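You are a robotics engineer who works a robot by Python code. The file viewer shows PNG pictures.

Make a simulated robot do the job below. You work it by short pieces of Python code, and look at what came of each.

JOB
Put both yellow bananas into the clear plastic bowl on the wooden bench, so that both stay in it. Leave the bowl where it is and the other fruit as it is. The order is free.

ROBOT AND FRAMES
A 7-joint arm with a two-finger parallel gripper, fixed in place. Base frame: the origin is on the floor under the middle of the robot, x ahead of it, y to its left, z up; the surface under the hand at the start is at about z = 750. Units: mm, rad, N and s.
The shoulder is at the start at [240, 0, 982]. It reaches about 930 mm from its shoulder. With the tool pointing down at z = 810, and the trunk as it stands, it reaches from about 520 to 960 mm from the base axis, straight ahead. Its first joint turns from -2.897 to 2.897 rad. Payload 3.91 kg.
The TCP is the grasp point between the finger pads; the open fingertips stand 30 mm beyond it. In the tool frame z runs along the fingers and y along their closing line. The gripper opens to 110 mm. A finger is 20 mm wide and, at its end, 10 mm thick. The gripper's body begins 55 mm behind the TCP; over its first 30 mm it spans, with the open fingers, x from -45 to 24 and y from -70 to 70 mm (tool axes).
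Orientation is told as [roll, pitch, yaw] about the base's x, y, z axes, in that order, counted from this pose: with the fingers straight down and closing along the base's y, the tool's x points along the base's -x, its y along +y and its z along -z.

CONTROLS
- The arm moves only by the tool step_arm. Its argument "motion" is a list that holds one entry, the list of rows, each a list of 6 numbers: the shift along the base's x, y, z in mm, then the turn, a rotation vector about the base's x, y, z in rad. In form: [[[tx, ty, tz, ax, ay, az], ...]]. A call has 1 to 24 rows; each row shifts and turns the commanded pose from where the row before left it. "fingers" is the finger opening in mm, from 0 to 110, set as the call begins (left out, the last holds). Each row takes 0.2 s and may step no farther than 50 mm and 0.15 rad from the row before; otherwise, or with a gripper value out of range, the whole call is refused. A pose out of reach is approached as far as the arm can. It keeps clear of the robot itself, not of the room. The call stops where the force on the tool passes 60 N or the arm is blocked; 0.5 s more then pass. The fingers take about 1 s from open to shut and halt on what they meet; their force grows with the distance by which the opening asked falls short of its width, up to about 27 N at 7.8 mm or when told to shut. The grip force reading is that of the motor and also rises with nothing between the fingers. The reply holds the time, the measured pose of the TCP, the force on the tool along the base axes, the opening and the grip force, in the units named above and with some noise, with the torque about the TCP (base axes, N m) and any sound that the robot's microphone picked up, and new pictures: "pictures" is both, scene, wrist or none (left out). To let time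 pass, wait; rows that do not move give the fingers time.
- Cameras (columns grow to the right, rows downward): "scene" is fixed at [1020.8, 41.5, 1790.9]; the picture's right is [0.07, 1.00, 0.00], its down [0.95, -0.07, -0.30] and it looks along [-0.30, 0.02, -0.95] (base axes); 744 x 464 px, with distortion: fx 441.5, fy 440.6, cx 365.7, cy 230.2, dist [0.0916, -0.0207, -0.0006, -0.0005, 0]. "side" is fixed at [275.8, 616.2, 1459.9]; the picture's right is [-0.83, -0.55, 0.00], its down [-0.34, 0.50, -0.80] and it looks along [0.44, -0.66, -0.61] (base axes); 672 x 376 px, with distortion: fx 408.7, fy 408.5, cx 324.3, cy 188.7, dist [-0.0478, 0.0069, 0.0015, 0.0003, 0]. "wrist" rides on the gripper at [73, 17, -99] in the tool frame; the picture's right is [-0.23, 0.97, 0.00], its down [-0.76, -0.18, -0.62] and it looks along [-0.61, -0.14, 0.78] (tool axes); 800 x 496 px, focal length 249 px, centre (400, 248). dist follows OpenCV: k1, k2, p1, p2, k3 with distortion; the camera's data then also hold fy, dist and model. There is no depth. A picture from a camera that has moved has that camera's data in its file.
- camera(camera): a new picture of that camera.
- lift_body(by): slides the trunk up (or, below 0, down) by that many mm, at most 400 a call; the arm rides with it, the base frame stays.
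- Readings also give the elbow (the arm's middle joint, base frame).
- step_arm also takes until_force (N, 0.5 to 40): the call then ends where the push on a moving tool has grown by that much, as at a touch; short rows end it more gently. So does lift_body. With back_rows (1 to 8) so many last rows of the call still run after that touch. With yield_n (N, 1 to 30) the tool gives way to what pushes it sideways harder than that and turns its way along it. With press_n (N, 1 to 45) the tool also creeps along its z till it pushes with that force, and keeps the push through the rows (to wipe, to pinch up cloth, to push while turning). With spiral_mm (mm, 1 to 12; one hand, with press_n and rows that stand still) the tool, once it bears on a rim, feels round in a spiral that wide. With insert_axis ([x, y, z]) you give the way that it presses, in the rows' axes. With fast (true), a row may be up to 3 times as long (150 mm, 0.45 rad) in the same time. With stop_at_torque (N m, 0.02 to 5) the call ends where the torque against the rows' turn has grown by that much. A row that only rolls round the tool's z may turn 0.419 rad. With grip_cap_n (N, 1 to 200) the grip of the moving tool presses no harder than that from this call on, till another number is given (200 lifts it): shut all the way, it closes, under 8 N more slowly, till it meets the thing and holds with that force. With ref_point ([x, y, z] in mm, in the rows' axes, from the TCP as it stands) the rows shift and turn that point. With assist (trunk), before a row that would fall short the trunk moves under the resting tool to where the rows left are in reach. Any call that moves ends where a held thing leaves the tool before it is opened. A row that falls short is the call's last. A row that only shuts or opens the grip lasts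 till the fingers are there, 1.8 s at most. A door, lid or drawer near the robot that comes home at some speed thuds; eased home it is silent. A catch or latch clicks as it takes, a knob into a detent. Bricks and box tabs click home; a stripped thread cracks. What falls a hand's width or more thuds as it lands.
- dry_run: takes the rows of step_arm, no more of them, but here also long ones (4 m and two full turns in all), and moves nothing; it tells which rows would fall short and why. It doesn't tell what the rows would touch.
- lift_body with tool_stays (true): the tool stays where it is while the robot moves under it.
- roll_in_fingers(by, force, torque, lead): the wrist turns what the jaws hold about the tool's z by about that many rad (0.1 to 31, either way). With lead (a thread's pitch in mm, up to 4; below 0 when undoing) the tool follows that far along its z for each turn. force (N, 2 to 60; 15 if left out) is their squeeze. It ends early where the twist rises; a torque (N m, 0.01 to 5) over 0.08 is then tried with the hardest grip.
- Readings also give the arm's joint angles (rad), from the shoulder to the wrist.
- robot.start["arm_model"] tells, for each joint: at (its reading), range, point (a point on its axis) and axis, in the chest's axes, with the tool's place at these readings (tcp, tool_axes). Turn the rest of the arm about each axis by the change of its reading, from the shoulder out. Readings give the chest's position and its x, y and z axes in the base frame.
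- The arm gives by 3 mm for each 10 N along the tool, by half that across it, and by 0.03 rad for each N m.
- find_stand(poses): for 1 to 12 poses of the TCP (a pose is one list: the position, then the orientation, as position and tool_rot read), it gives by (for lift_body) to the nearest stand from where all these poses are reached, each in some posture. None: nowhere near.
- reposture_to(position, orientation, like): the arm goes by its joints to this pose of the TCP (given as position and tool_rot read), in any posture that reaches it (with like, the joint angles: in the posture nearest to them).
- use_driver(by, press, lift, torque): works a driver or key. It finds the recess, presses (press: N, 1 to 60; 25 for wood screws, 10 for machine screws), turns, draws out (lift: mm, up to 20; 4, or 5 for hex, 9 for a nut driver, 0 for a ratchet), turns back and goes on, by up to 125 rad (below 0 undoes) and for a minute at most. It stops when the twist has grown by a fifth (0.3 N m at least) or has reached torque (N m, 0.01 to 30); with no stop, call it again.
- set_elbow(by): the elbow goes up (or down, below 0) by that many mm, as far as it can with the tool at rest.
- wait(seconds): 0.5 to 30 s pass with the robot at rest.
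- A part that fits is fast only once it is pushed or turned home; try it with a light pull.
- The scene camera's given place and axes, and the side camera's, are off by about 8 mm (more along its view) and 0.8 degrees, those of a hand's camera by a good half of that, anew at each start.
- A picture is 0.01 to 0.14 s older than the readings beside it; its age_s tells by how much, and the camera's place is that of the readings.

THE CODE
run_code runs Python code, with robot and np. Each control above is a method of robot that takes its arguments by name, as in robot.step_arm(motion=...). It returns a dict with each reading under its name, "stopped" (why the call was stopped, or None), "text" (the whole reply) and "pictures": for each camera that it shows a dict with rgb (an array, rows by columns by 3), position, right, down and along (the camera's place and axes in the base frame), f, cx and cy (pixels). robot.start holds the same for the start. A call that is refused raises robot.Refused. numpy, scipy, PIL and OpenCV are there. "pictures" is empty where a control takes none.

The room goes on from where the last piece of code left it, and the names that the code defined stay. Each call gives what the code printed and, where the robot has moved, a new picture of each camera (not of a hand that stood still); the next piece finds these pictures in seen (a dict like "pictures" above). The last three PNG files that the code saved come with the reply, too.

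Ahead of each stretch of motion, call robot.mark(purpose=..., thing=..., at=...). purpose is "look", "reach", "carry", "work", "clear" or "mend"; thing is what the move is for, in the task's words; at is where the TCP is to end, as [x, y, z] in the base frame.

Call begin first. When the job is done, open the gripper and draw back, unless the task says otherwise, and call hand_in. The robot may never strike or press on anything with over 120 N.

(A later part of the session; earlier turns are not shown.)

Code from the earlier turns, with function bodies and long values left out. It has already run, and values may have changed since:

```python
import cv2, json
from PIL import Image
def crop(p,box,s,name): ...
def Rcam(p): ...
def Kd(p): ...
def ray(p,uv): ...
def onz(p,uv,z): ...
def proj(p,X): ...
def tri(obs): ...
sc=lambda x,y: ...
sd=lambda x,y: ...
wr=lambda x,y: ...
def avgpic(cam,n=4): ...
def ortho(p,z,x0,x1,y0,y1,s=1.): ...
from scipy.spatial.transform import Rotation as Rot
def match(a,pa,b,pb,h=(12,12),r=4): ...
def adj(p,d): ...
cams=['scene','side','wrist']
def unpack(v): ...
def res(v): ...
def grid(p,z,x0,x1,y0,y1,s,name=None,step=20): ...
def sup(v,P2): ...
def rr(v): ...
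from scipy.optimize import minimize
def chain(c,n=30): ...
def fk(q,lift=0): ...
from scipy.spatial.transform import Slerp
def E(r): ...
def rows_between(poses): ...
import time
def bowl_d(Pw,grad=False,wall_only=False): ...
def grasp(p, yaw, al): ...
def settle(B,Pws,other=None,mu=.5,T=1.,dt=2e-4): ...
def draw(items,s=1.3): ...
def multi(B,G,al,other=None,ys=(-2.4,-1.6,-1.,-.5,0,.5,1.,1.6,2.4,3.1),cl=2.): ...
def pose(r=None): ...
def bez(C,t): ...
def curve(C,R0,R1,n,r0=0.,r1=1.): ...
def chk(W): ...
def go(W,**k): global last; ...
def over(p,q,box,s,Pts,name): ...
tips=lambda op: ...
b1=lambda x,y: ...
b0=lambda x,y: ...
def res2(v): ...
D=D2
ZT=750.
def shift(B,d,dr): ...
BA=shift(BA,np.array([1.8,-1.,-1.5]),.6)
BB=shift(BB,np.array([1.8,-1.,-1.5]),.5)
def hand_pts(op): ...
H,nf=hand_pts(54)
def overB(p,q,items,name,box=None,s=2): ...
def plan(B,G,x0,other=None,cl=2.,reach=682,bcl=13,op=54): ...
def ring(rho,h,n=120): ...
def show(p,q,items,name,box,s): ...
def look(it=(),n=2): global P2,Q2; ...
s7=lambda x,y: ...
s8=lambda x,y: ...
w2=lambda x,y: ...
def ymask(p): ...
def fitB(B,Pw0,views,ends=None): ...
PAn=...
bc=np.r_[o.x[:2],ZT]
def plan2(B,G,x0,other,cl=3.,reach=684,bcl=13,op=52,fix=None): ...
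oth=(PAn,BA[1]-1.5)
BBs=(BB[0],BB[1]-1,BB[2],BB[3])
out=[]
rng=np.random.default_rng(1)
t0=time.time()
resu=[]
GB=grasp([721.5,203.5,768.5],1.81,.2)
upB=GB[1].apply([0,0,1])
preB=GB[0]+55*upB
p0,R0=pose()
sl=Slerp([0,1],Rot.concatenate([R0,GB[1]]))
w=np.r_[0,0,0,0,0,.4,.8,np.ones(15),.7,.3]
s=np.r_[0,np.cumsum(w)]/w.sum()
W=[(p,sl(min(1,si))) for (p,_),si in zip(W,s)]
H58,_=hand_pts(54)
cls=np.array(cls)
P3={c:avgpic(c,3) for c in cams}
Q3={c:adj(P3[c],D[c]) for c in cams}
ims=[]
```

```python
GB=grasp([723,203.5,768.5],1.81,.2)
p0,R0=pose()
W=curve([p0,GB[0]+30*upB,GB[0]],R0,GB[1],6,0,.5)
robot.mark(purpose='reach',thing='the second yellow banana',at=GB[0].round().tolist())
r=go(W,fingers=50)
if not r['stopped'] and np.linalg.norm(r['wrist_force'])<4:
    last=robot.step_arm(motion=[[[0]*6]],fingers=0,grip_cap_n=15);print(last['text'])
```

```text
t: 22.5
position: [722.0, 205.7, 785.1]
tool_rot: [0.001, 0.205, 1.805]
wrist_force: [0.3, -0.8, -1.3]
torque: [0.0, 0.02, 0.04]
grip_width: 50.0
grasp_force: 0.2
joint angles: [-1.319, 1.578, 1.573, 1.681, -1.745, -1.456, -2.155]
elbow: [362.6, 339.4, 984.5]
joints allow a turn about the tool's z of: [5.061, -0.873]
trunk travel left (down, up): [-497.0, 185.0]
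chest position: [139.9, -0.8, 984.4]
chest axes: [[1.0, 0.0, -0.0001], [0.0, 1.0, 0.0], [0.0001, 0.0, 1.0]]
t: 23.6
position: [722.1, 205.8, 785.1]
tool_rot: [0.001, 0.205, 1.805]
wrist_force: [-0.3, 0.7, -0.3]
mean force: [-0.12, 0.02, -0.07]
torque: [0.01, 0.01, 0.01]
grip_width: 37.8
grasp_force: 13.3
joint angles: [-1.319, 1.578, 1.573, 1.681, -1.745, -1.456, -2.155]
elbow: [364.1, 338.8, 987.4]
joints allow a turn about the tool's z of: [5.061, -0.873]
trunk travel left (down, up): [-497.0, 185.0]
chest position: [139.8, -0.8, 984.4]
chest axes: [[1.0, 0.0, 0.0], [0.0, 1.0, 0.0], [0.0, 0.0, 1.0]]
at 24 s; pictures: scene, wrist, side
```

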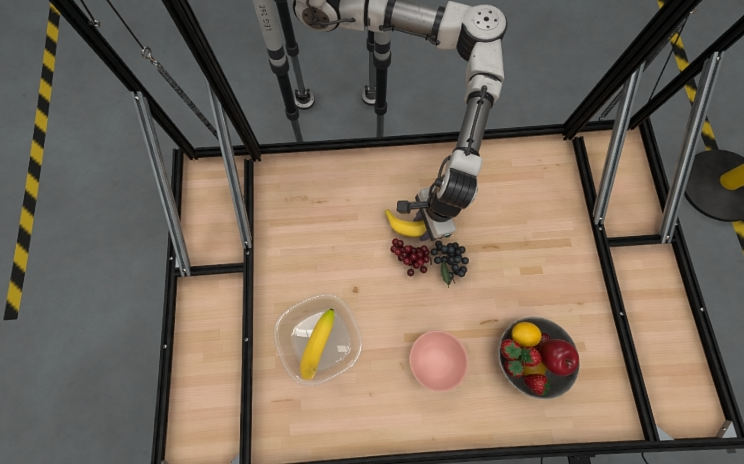

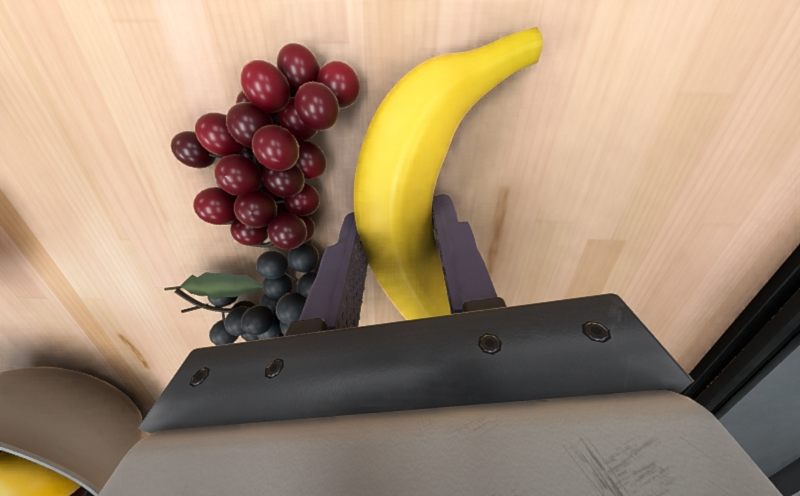

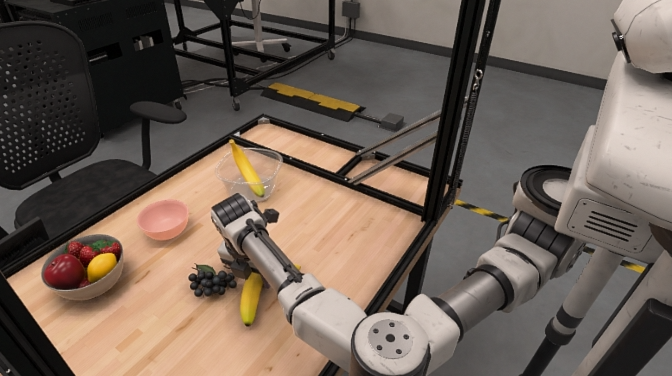

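```python
GB=pose();Pg={c:avgpic(c,2) for c in cams};Qg={c:adj(Pg[c],D[c]) for c in cams}
cB=[(668,295,6),(676,284,12.5),(689,265,16.5),(705,240,18.5),(719,215,19),(724.5,190,19.5),(721,165,18.5),(709,144,15),(695,132.5,9),(683,127,6.5),(672,123.5,5.5)]
BB=chain(cB);BB=shift(BB,np.array([0,0,-2.]),0)
overB(Pg['wrist'],Qg['wrist'],[(BB[0],BB[1],(255,0,0))],'b.png',(280,0,600,350),3)
bc=np.array([967.9-1.5,-56+3,ZT]);oth=(PAn,BA[1]-1.)
out=[]
for y0 in(-.5,-.4,-.3,-.2,-.1):
    L=[plan2(BB,GB,[955+dx,-88,850,ro,pi,y0],oth) for ro in(0,.2,.4) for dx in(-10,10) for pi in(-.2,-.4)]
    L=[l for l in L if l[2]>-.3 and 30<l[1]<100]
    if L: l=min(L,key=lambda l:l[1]);out.append(l)
resu=[]
for mu in(.25,.7):
    f=settle(BB,[o[3]+np.r_[rng.normal(0,2.5,2)*(k>0),2] for o in out for k in range(5)],oth,mu=mu,T=.6);resu.append(f.reshape(len(out),5,-1,3))
for i,o in enumerate(out): print(i,o[0].round(2),round(o[1]),[np.round(r[i][...,2]@BB[3]-ZT).astype(int).tolist() for r in resu],(BB[3]@resu[1][i][0]-bc).round()[:2])
ims=[draw([(PAn,BA[1],(200,200,200)),(o[3],BB[1],(220,180,0)),(resu[1][i][0],BB[1],(0,150,0)),(E(o[0][3:]).apply(H)+o[0][:3],np.ones(len(H))*1.5,(0,0,255))],1.4) for i,o in enumerate(out)]
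Image.fromarray(np.hstack(ims)).save('a.png')
```

```text
0 [946.6  -88.73 840.17   0.09  -0.13  -0.49] 76 [[62, 62, 62, 62, 62], [63, 64, 65, 63, 63]] [ -8. -39.]
1 [946.57 -88.93 840.42   0.09  -0.14  -0.48] 77 [[62, 62, 61, 61, 61], [63, 63, 63, 65, 63]] [ -8. -38.]
2 [945.16 -89.64 842.34   0.1   -0.24  -0.38] 80 [[61, 60, 61, 61, 61], [60, 58, 61, 61, 60]] [ -5. -37.]
3 [943.97 -90.65 843.8    0.12  -0.33  -0.28] 83 [[59, 60, 58, 60, 59], [59, 59, 59, 60, 59]] [ -4. -38.]
4 [942.58 -91.96 844.86   0.12  -0.44  -0.18] 86 [[57, 57, 59, 59, 57], [58, 58, 57, 58, 58]] [ -2. -39.]
at 24 s; pictures: b.png, a.png
```

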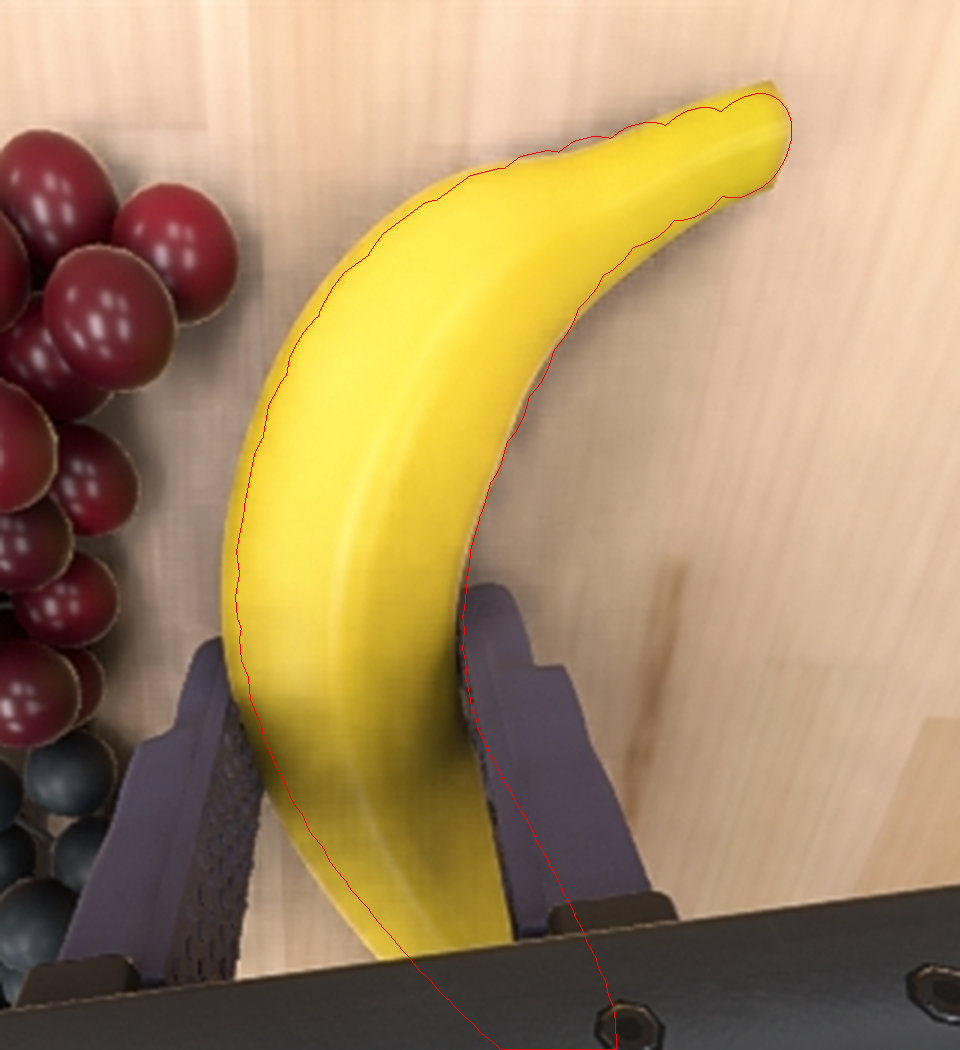

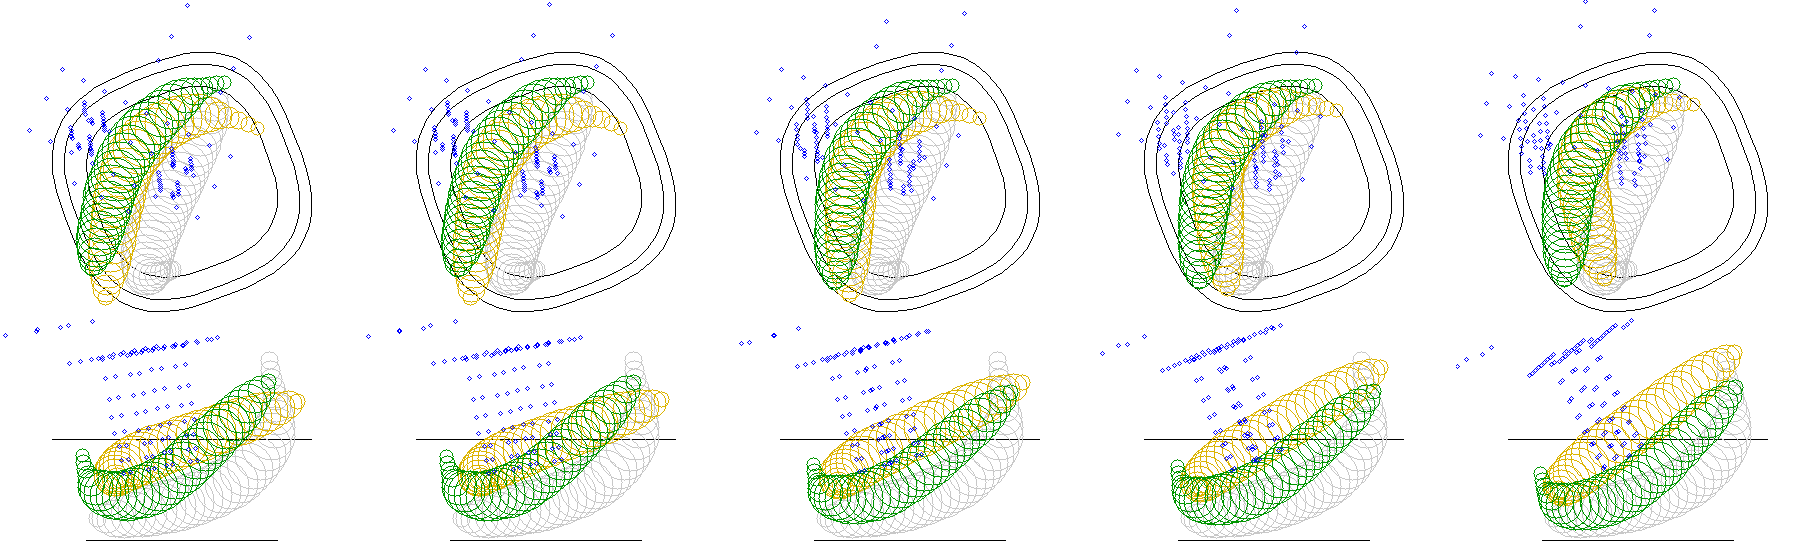

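```python
vB,h,cm,PB=plan2(BB,GB,[946,-89,841,.1,-.18,-.37],oth);print(vB.round(3),h,cm)
locB=GB[1].inv().apply(BB[0]-GB[0])
preB=vB[:3]+[0,-4,55]
p0,R0=pose()
W=curve([p0,p0+[-12,0,160],preB+[-90,30,90],preB+[-5,-5,70],preB],R0,E(vB[3:]),22,.06,.95)
cl=[]
for p,R in W:
    Pw=R.apply(locB)+p;Hw=R.apply(H)+p
    cl.append([(np.abs(bowl_d(Pw))-BB[1]).min(),(np.linalg.norm(Pw[:,None]-PAn,axis=-1)-BA[1]-BB[1][:,None]).min(),np.abs(bowl_d(Hw)).min(),(np.linalg.norm(Hw[:,None]-PAn,axis=-1)-BA[1]).min()]);print(p.round(),np.round(cl[-1]))
if chk(W) and np.min(cl)>10 and cm>-.1:
    robot.mark(purpose='carry',thing='the second yellow banana, into the clear plastic bowl',at=vB[:3].round().tolist())
    go(W)
    p,R=pose();look([(R.apply(locB)+p,BB[1],(255,0,0)),(PAn,BA[1],(0,160,0))])
```

```text
[945.92  -89.107 841.158   0.095  -0.171  -0.45 ] 77.91283186107228 -2.429262573766522e-05
[722. 206. 785.] [206. 238. 182. 238.]
[722. 206. 789.] [205. 238. 183. 240.]
[721. 205. 802.] [202. 238. 187. 245.]
[723. 200. 823.] [196. 237. 193. 254.]
[727. 189. 846.] [190. 236. 201. 244.]
[734. 175. 867.] [182. 232. 187. 231.]
[742. 159. 884.] [172. 225. 168. 217.]
[753. 140. 899.] [161. 217. 151. 204.]
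[764. 121. 912.] [148. 207. 135. 191.]
[776. 101. 923.] [136. 196. 121. 180.]
[789.  81. 932.] [123. 184. 111. 171.]
[802.  60. 940.] [112. 173. 101. 161.]
[817.  40. 946.] [102. 163.  96. 154.]
[831.  19. 951.] [ 95. 154.  95. 149.]
[847.  -1. 954.] [ 90. 146.  97. 146.]
[863. -21. 956.] [ 85. 118.  97. 143.]
[880. -41. 956.] [ 79.  92.  95. 134.]
[897. -59. 952.] [ 71.  70.  90. 117.]
[915. -76. 945.] [62. 56. 82. 91.]
[933. -89. 931.] [50. 46. 67. 64.]
[943. -93. 913.] [39. 37. 48. 49.]
[945. -93. 900.] [30. 30. 36. 46.]
[946. -93. 896.] [26. 28. 32. 46.]
rows 22 25.8 0.134
every row is in reach
t: 28.5
position: [945.7, -92.3, 897.9]
tool_rot: [0.091, -0.18, -0.447]
wrist_force: [0.1, -0.1, -1.0]
torque: [0.01, 0.02, 0.02]
grip_width: 37.8
grasp_force: 13.5
joint angles: [-0.307, 1.731, 1.511, 0.883, -1.539, -1.552, -0.141]
elbow: [590.7, 75.4, 1043.8]
joints allow a turn about the tool's z of: [3.142, -2.793]
trunk travel left (down, up): [-497.0, 185.0]
chest position: [140.3, 0.2, 982.0]
chest axes: [[1.0, 0.0, -0.0001], [0.0, 1.0, 0.0], [0.0001, 0.0, 1.0]]
at 28 s; pictures: scene, wrist, side, a.png, b.png, c.png
```

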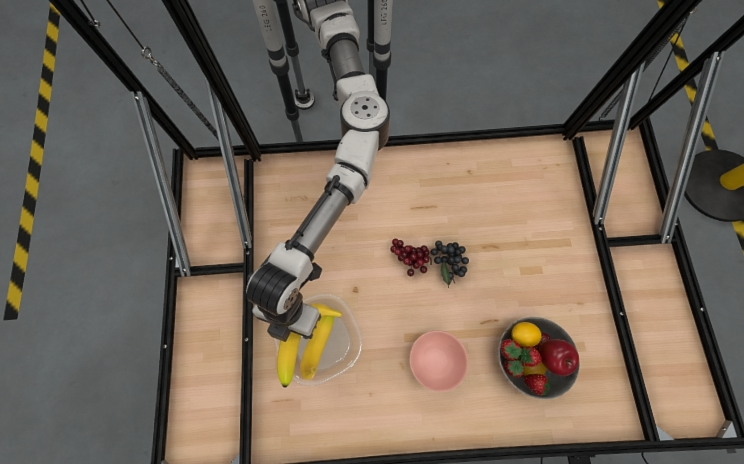

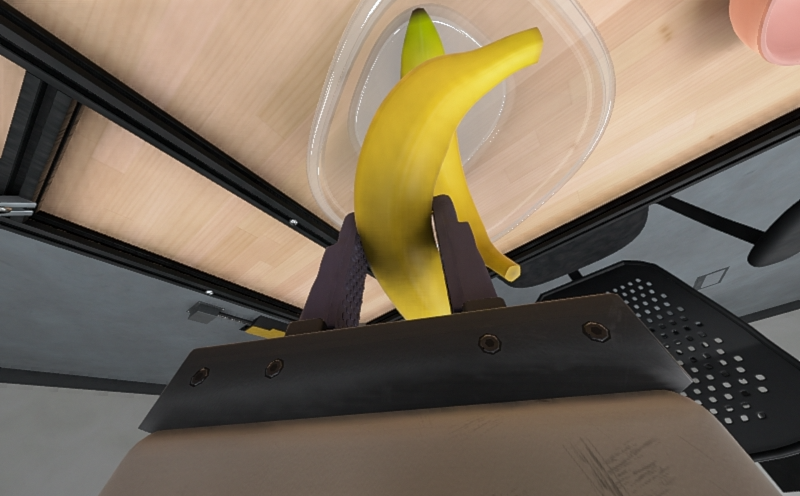

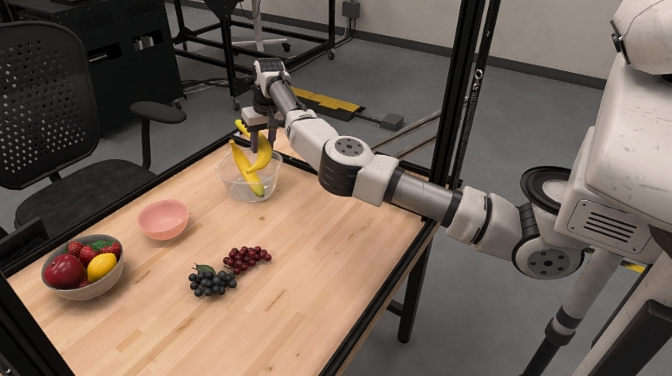

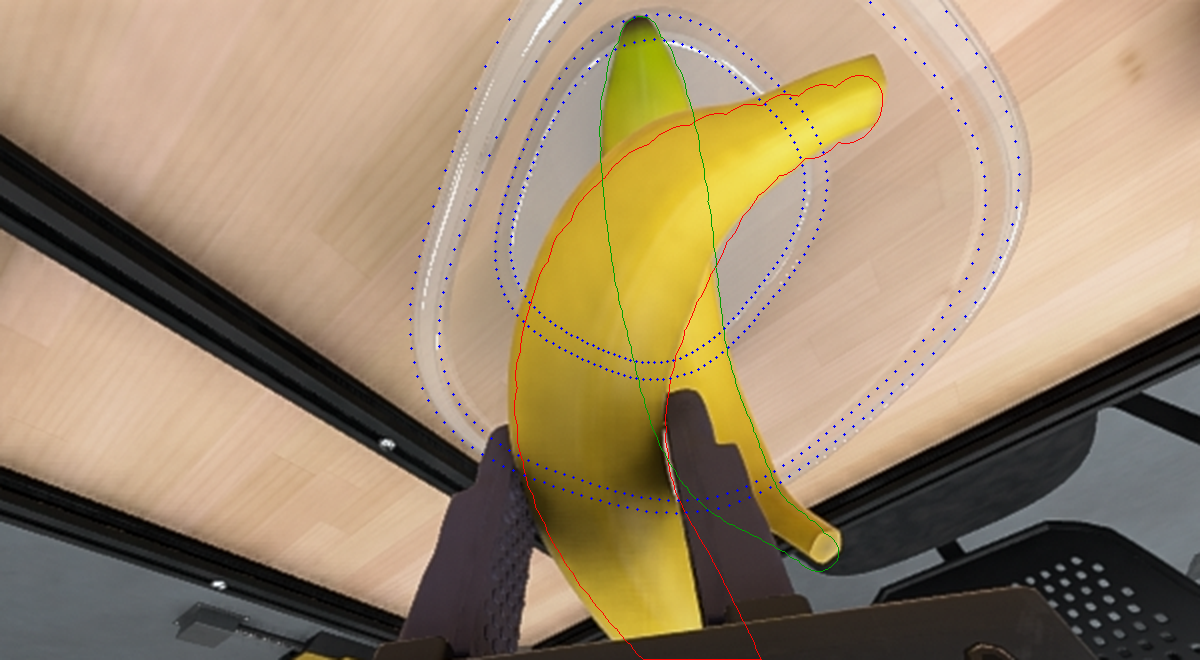

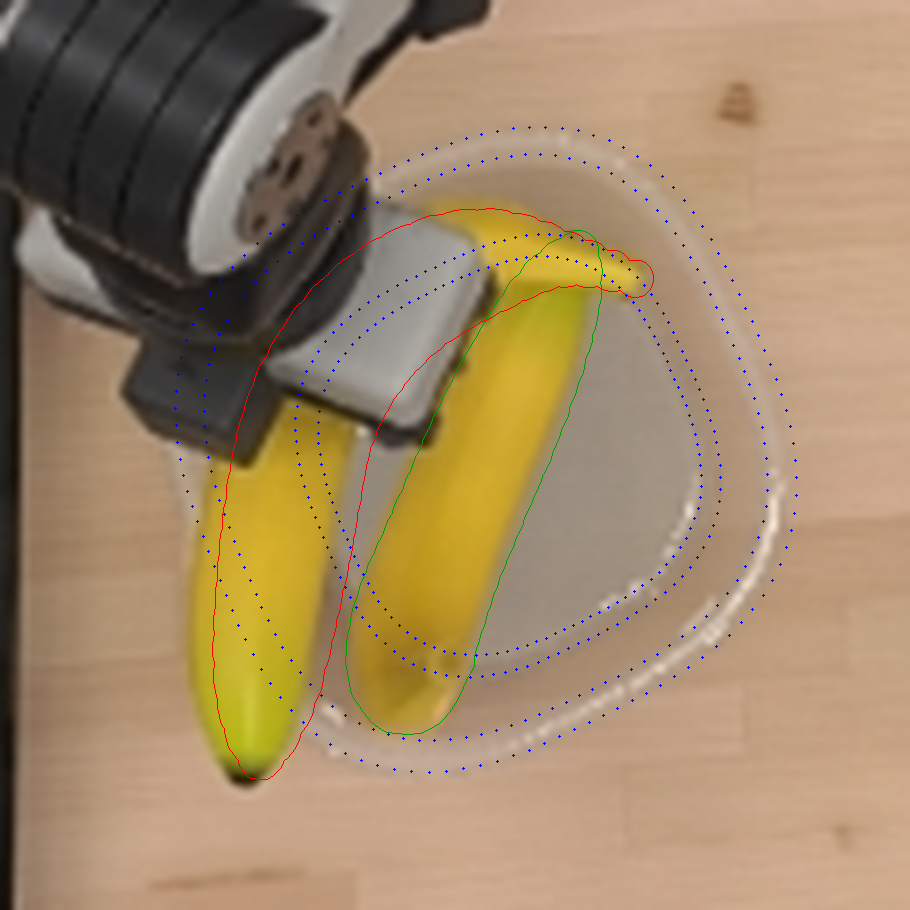

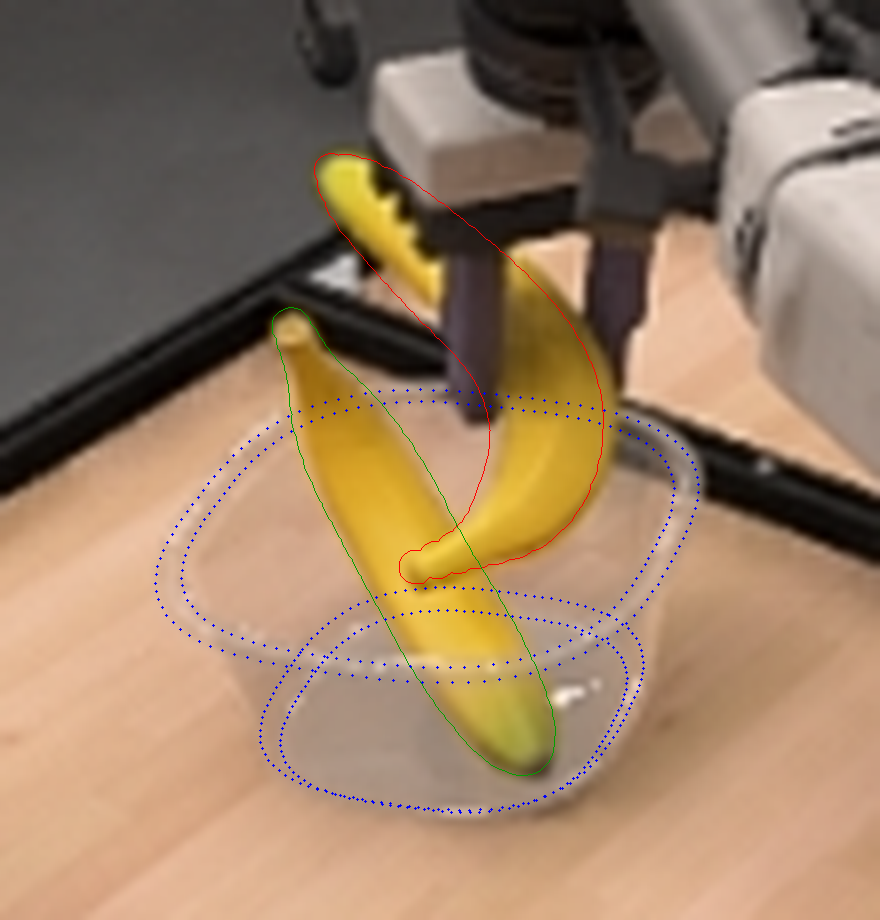

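```python
p0,R0=pose();tg=vB[:3]+[0,2.5,-2.5]
W=curve([p0,tg+[0,-2,30],tg],R0,E(vB[3:]+[0,0,.02]),12)
robot.mark(purpose='carry',thing='the second yellow banana, into the clear plastic bowl',at=tg.round().tolist())
go(W,until_force=1.0)
p,R=pose();look([(R.apply(locB)+p,BB[1],(255,0,0)),(PAn,BA[1],(0,160,0))])
Pw=R.apply(locB)+p
print((bowl_d(Pw)-BB[1]).round(),(np.linalg.norm(Pw[:,None]-PAn,axis=-1)-BA[1]-BB[1][:,None]).min(1).round())
for op in(50,54,58):
    Hw=R.apply(hand_pts(op)[0])+p;print(op,bowl_d(Hw).min(),(np.linalg.norm(Hw[:,None]-PAn,axis=-1)-BA[1]).min())
```

```text
t: 31.9
position: [944.9, -87.6, 840.1]
tool_rot: [0.098, -0.172, -0.43]
wrist_force: [-0.4, 0.1, -0.1]
torque: [-0.02, -0.06, 0.0]
grip_width: 37.8
grasp_force: 13.3
joint angles: [-0.333, 1.656, 1.552, 0.935, -1.503, -1.485, -0.185]
elbow: [590.6, 85.8, 1012.9]
joints allow a turn about the tool's z of: [3.142, -2.793]
trunk travel left (down, up): [-498.0, 184.0]
chest position: [139.5, -0.6, 983.0]
chest axes: [[1.0, 0.0, 0.0], [0.0, 1.0, 0.0], [0.0, 0.0, 1.0]]
stopped in row 12: the force on the tool changed by as much as was asked; the commanded pose now lies on the row's line, as far along as the tool got
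[26. 19. 14. 11.  9.  9.  9. 11. 12. 14. 16. 19. 21. 22. 22. 22. 20. 17. 15. 12. 11. 10. 10. 10. 10. 10.  9.  7.  4.  1.] [13.  5.  0. -3. -3. -3. -1.  1.  3.  5.  8. 10. 12. 12. 12. 12. 11.  9.  7.  5.  3.  1. -1. -1. -0.  3.  7. 12. 17. 23.]
50 4.858227636595365 8.152506845321504
54 3.6569617759543918 8.04741411956499
58 2.7834523338571473 7.855689096776665
at 32 s; pictures: scene, wrist, side, a.png, b.png, c.png
```

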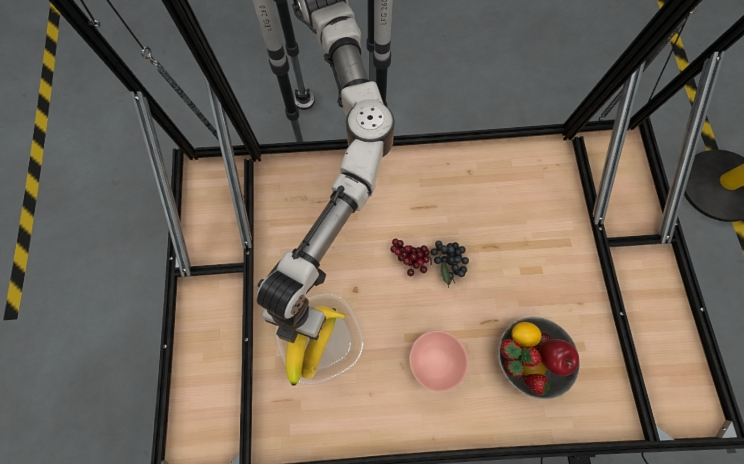

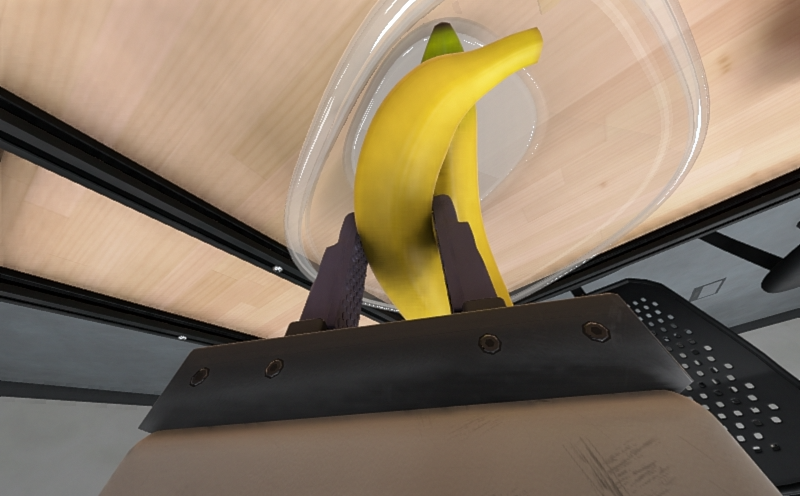

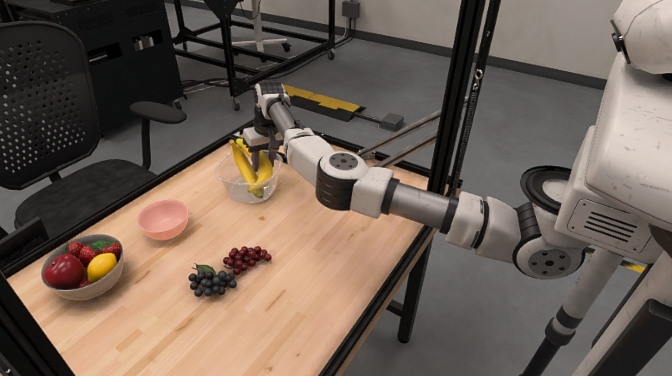

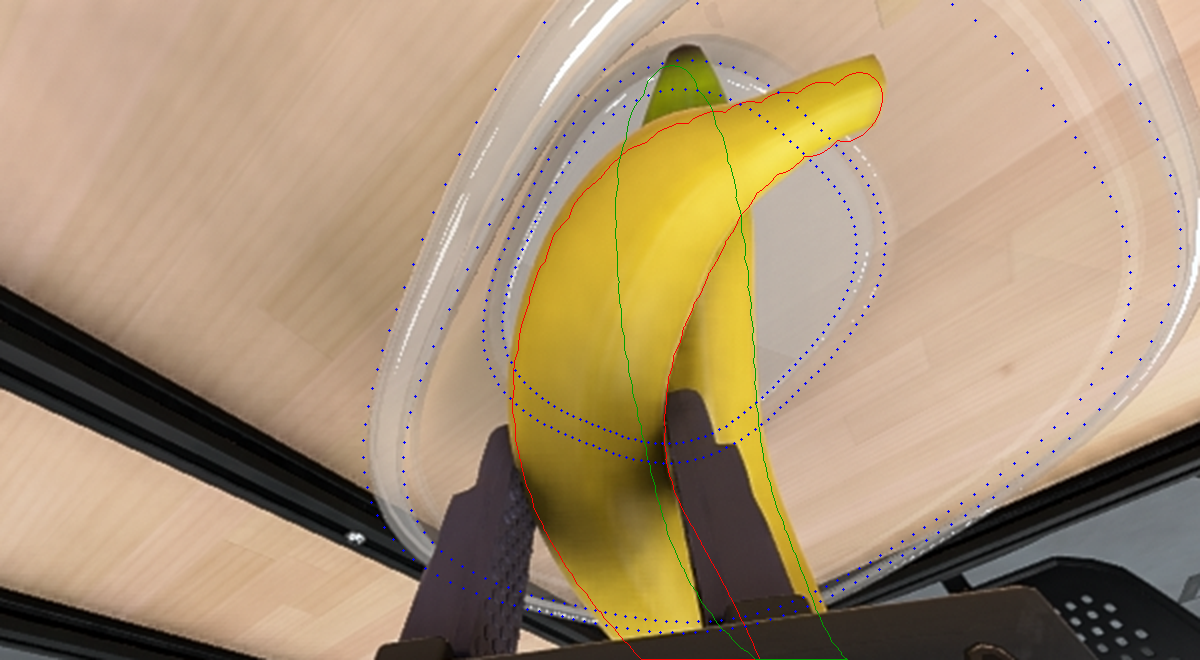

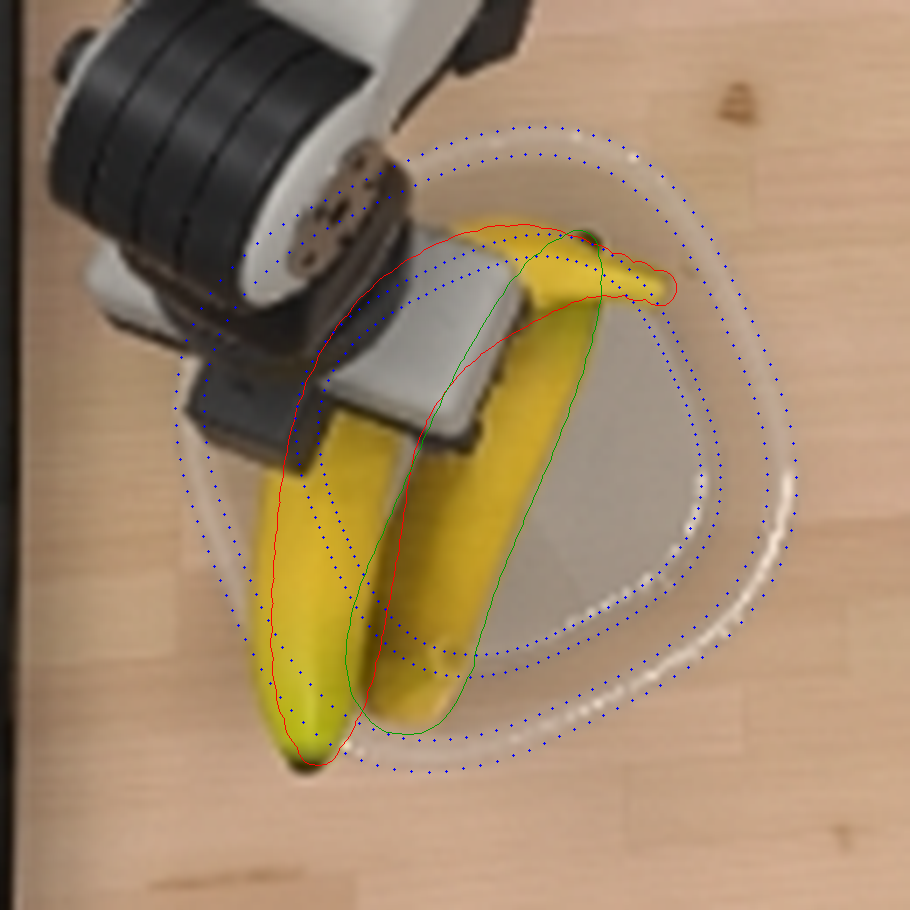

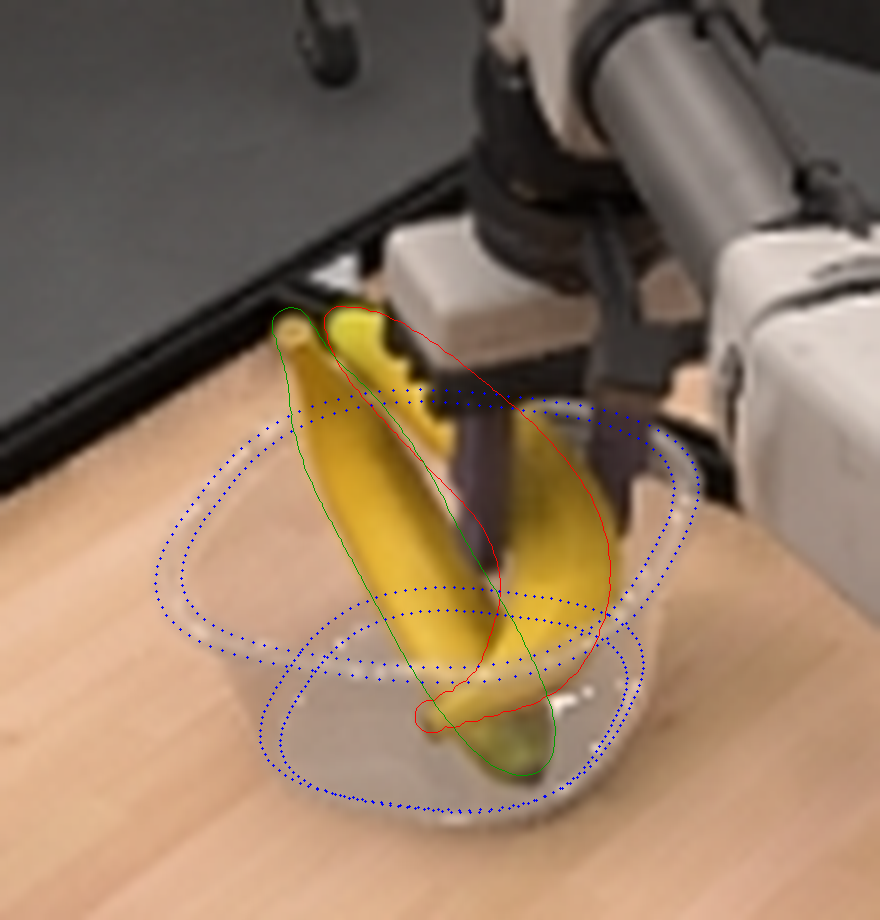

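```python
p0,R0=pose();up=R0.apply([0,0,1]);ya=R0.apply([0,1,0])
robot.mark(purpose='clear',thing='the second yellow banana',at=[850,-70,990])
last=robot.step_arm(motion=[[[0]*6]+[list(1.*up+.8*ya)+[0,0,0]]*3],fingers=54);print(last['text'])
look()
```

```text
t: 33.4
position: [946.5, -84.2, 842.4]
tool_rot: [0.096, -0.172, -0.43]
wrist_force: [-0.7, -0.4, 0.7]
torque: [-0.02, -0.01, -0.02]
grip_width: 53.8
grasp_force: 0.1
joint angles: [-0.337, 1.66, 1.548, 0.934, -1.504, -1.491, -0.18]
elbow: [588.3, 84.3, 1015.0]
joints allow a turn about the tool's z of: [3.142, -2.793]
trunk travel left (down, up): [-498.0, 184.0]
chest position: [139.5, -0.6, 983.0]
chest axes: [[1.0, 0.0, 0.0], [0.0, 1.0, 0.0], [0.0, 0.0, 1.0]]
at 33 s; pictures: scene, wrist, side, a.png, b.png, c.png
```

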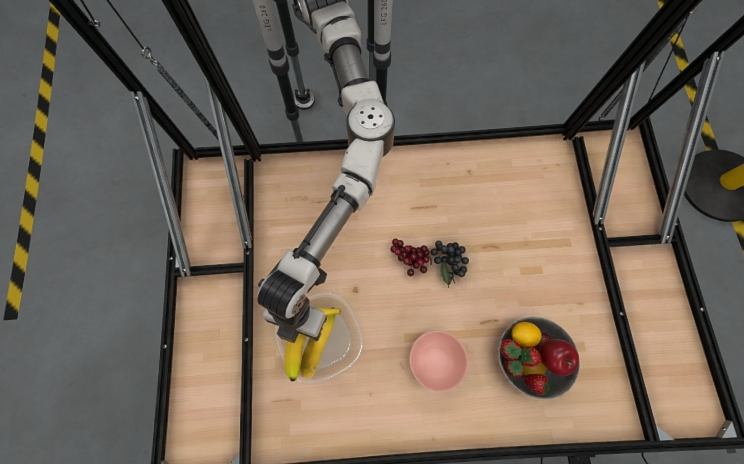

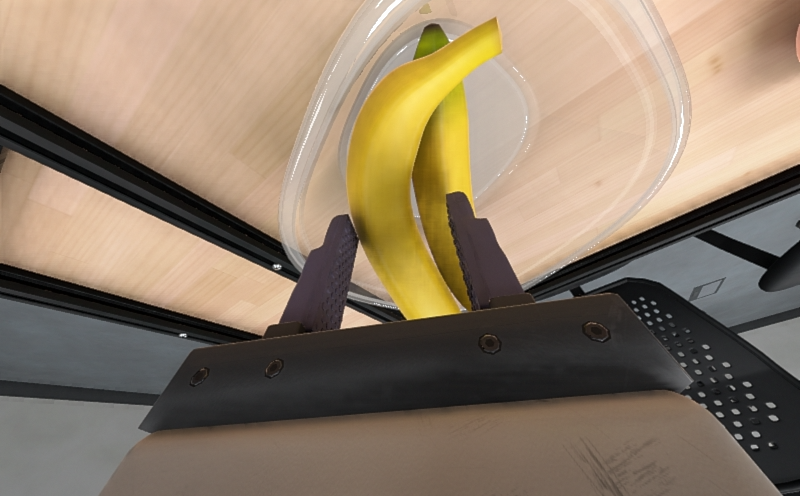

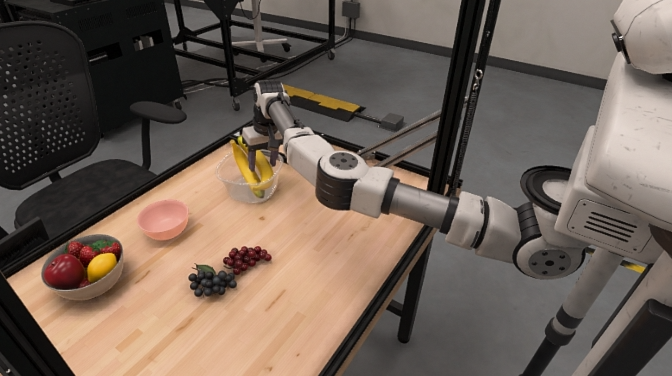

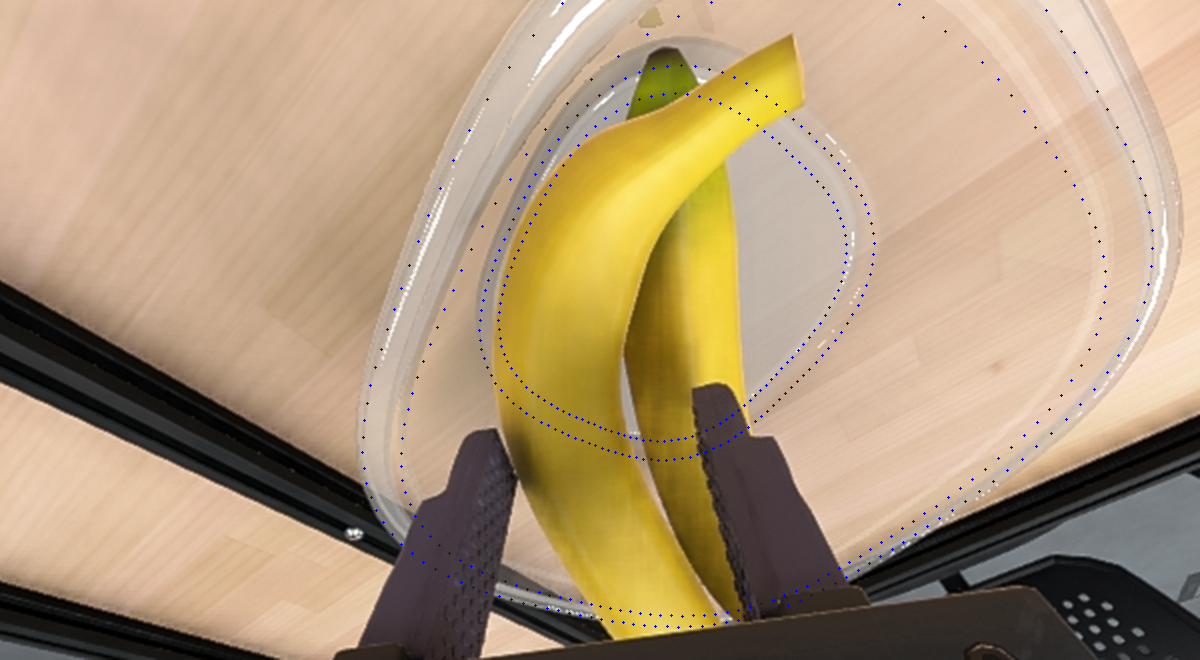

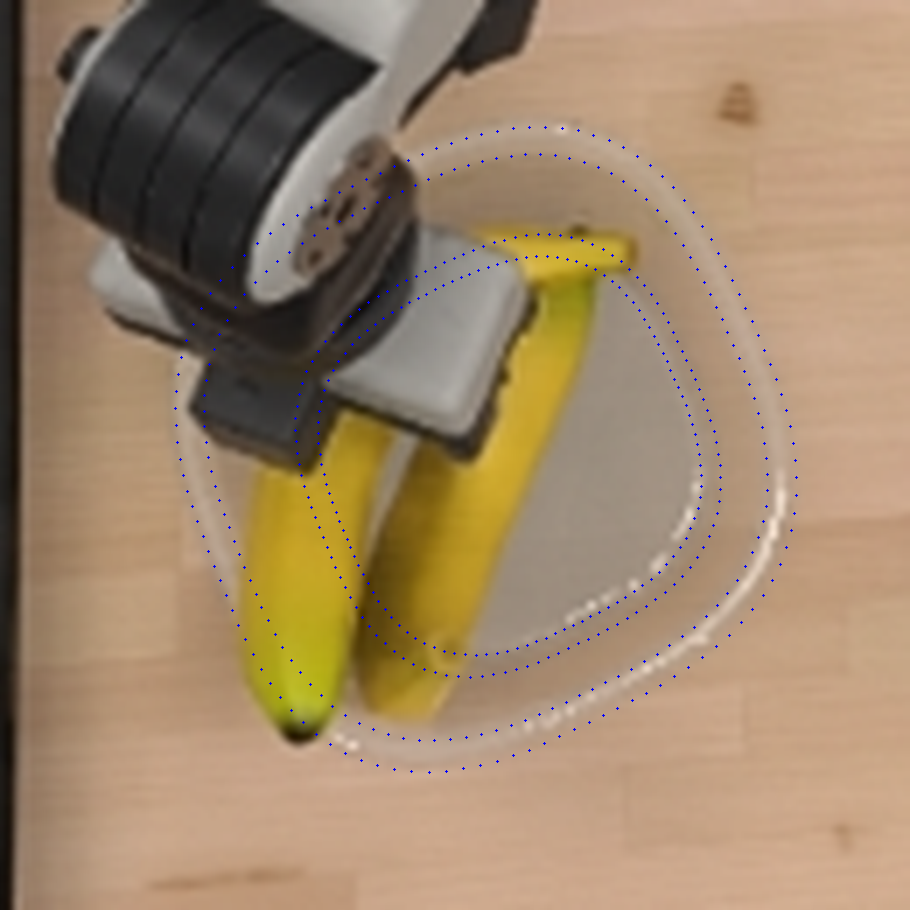

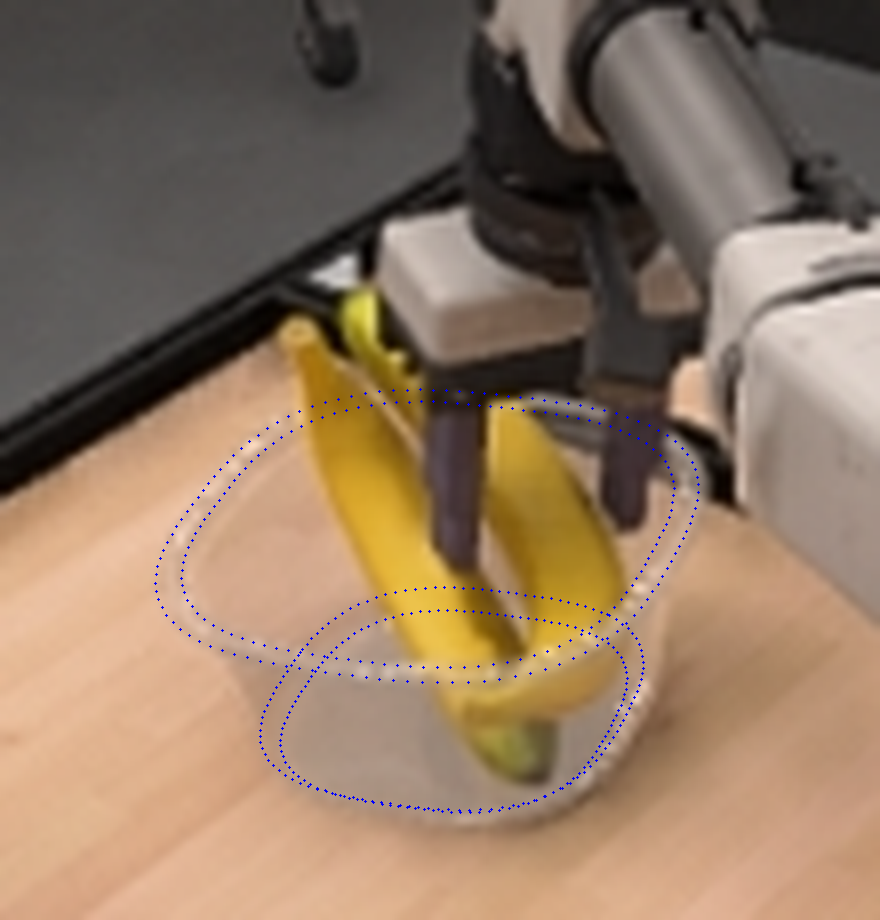

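```python
p0,R0=pose();end=np.array([830,-50,990.])
W=curve([p0,p0+[-12,0,120],end+[70,-25,0],end],R0,E([0,-.1,-.3]),13,.35,1)
if chk(W):
    robot.mark(purpose='clear',thing='the bananas and the clear plastic bowl',at=end.tolist())
    print([w[0].round() for w in W[:7]])
    r=go(W[:7])
    if not r['stopped']: go(W[6:],fingers=110)
    look(n=3)
```

```text
rows 13 21.8 0.026
every row is in reach
[array([946., -84., 842.]), array([946., -84., 846.]), array([945., -84., 857.]), array([942., -84., 875.]), array([938., -83., 896.]), array([933., -82., 917.]), array([925., -80., 938.])]
t: 35.0
position: [921.6, -81.7, 937.4]
tool_rot: [0.082, -0.159, -0.409]
wrist_force: [-0.2, 0.2, -0.3]
torque: [0.0, -0.03, 0.01]
grip_width: 53.8
grasp_force: 0.0
joint angles: [-0.368, 1.789, 1.48, 0.97, -1.588, -1.628, -0.208]
elbow: [580.4, 93.1, 1063.7]
joints allow a turn about the tool's z of: [3.142, -2.793]
trunk travel left (down, up): [-498.0, 184.0]
chest position: [141.2, -0.7, 983.3]
chest axes: [[1.0, 0.0, 0.0], [0.0, 1.0, 0.0], [0.0, 0.0, 1.0]]
t: 36.9
position: [829.9, -50.4, 990.3]
tool_rot: [0.001, -0.101, -0.305]
wrist_force: [-0.1, 0.2, -0.3]
torque: [-0.03, -0.01, 0.0]
grip_width: 110.0
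grasp_force: 0.0
joint angles: [-0.618, 1.84, 1.339, 1.333, -1.738, -1.763, -0.461]
elbow: [541.4, 172.7, 1085.8]
joints allow a turn about the tool's z of: [3.491, -2.618]
trunk travel left (down, up): [-498.0, 184.0]
chest position: [141.2, -0.7, 983.8]
chest axes: [[1.0, 0.0, 0.0], [0.0, 1.0, 0.0], [0.0, 0.0, 1.0]]
at 37 s; pictures: scene, wrist, side, a.png, b.png, c.png
```

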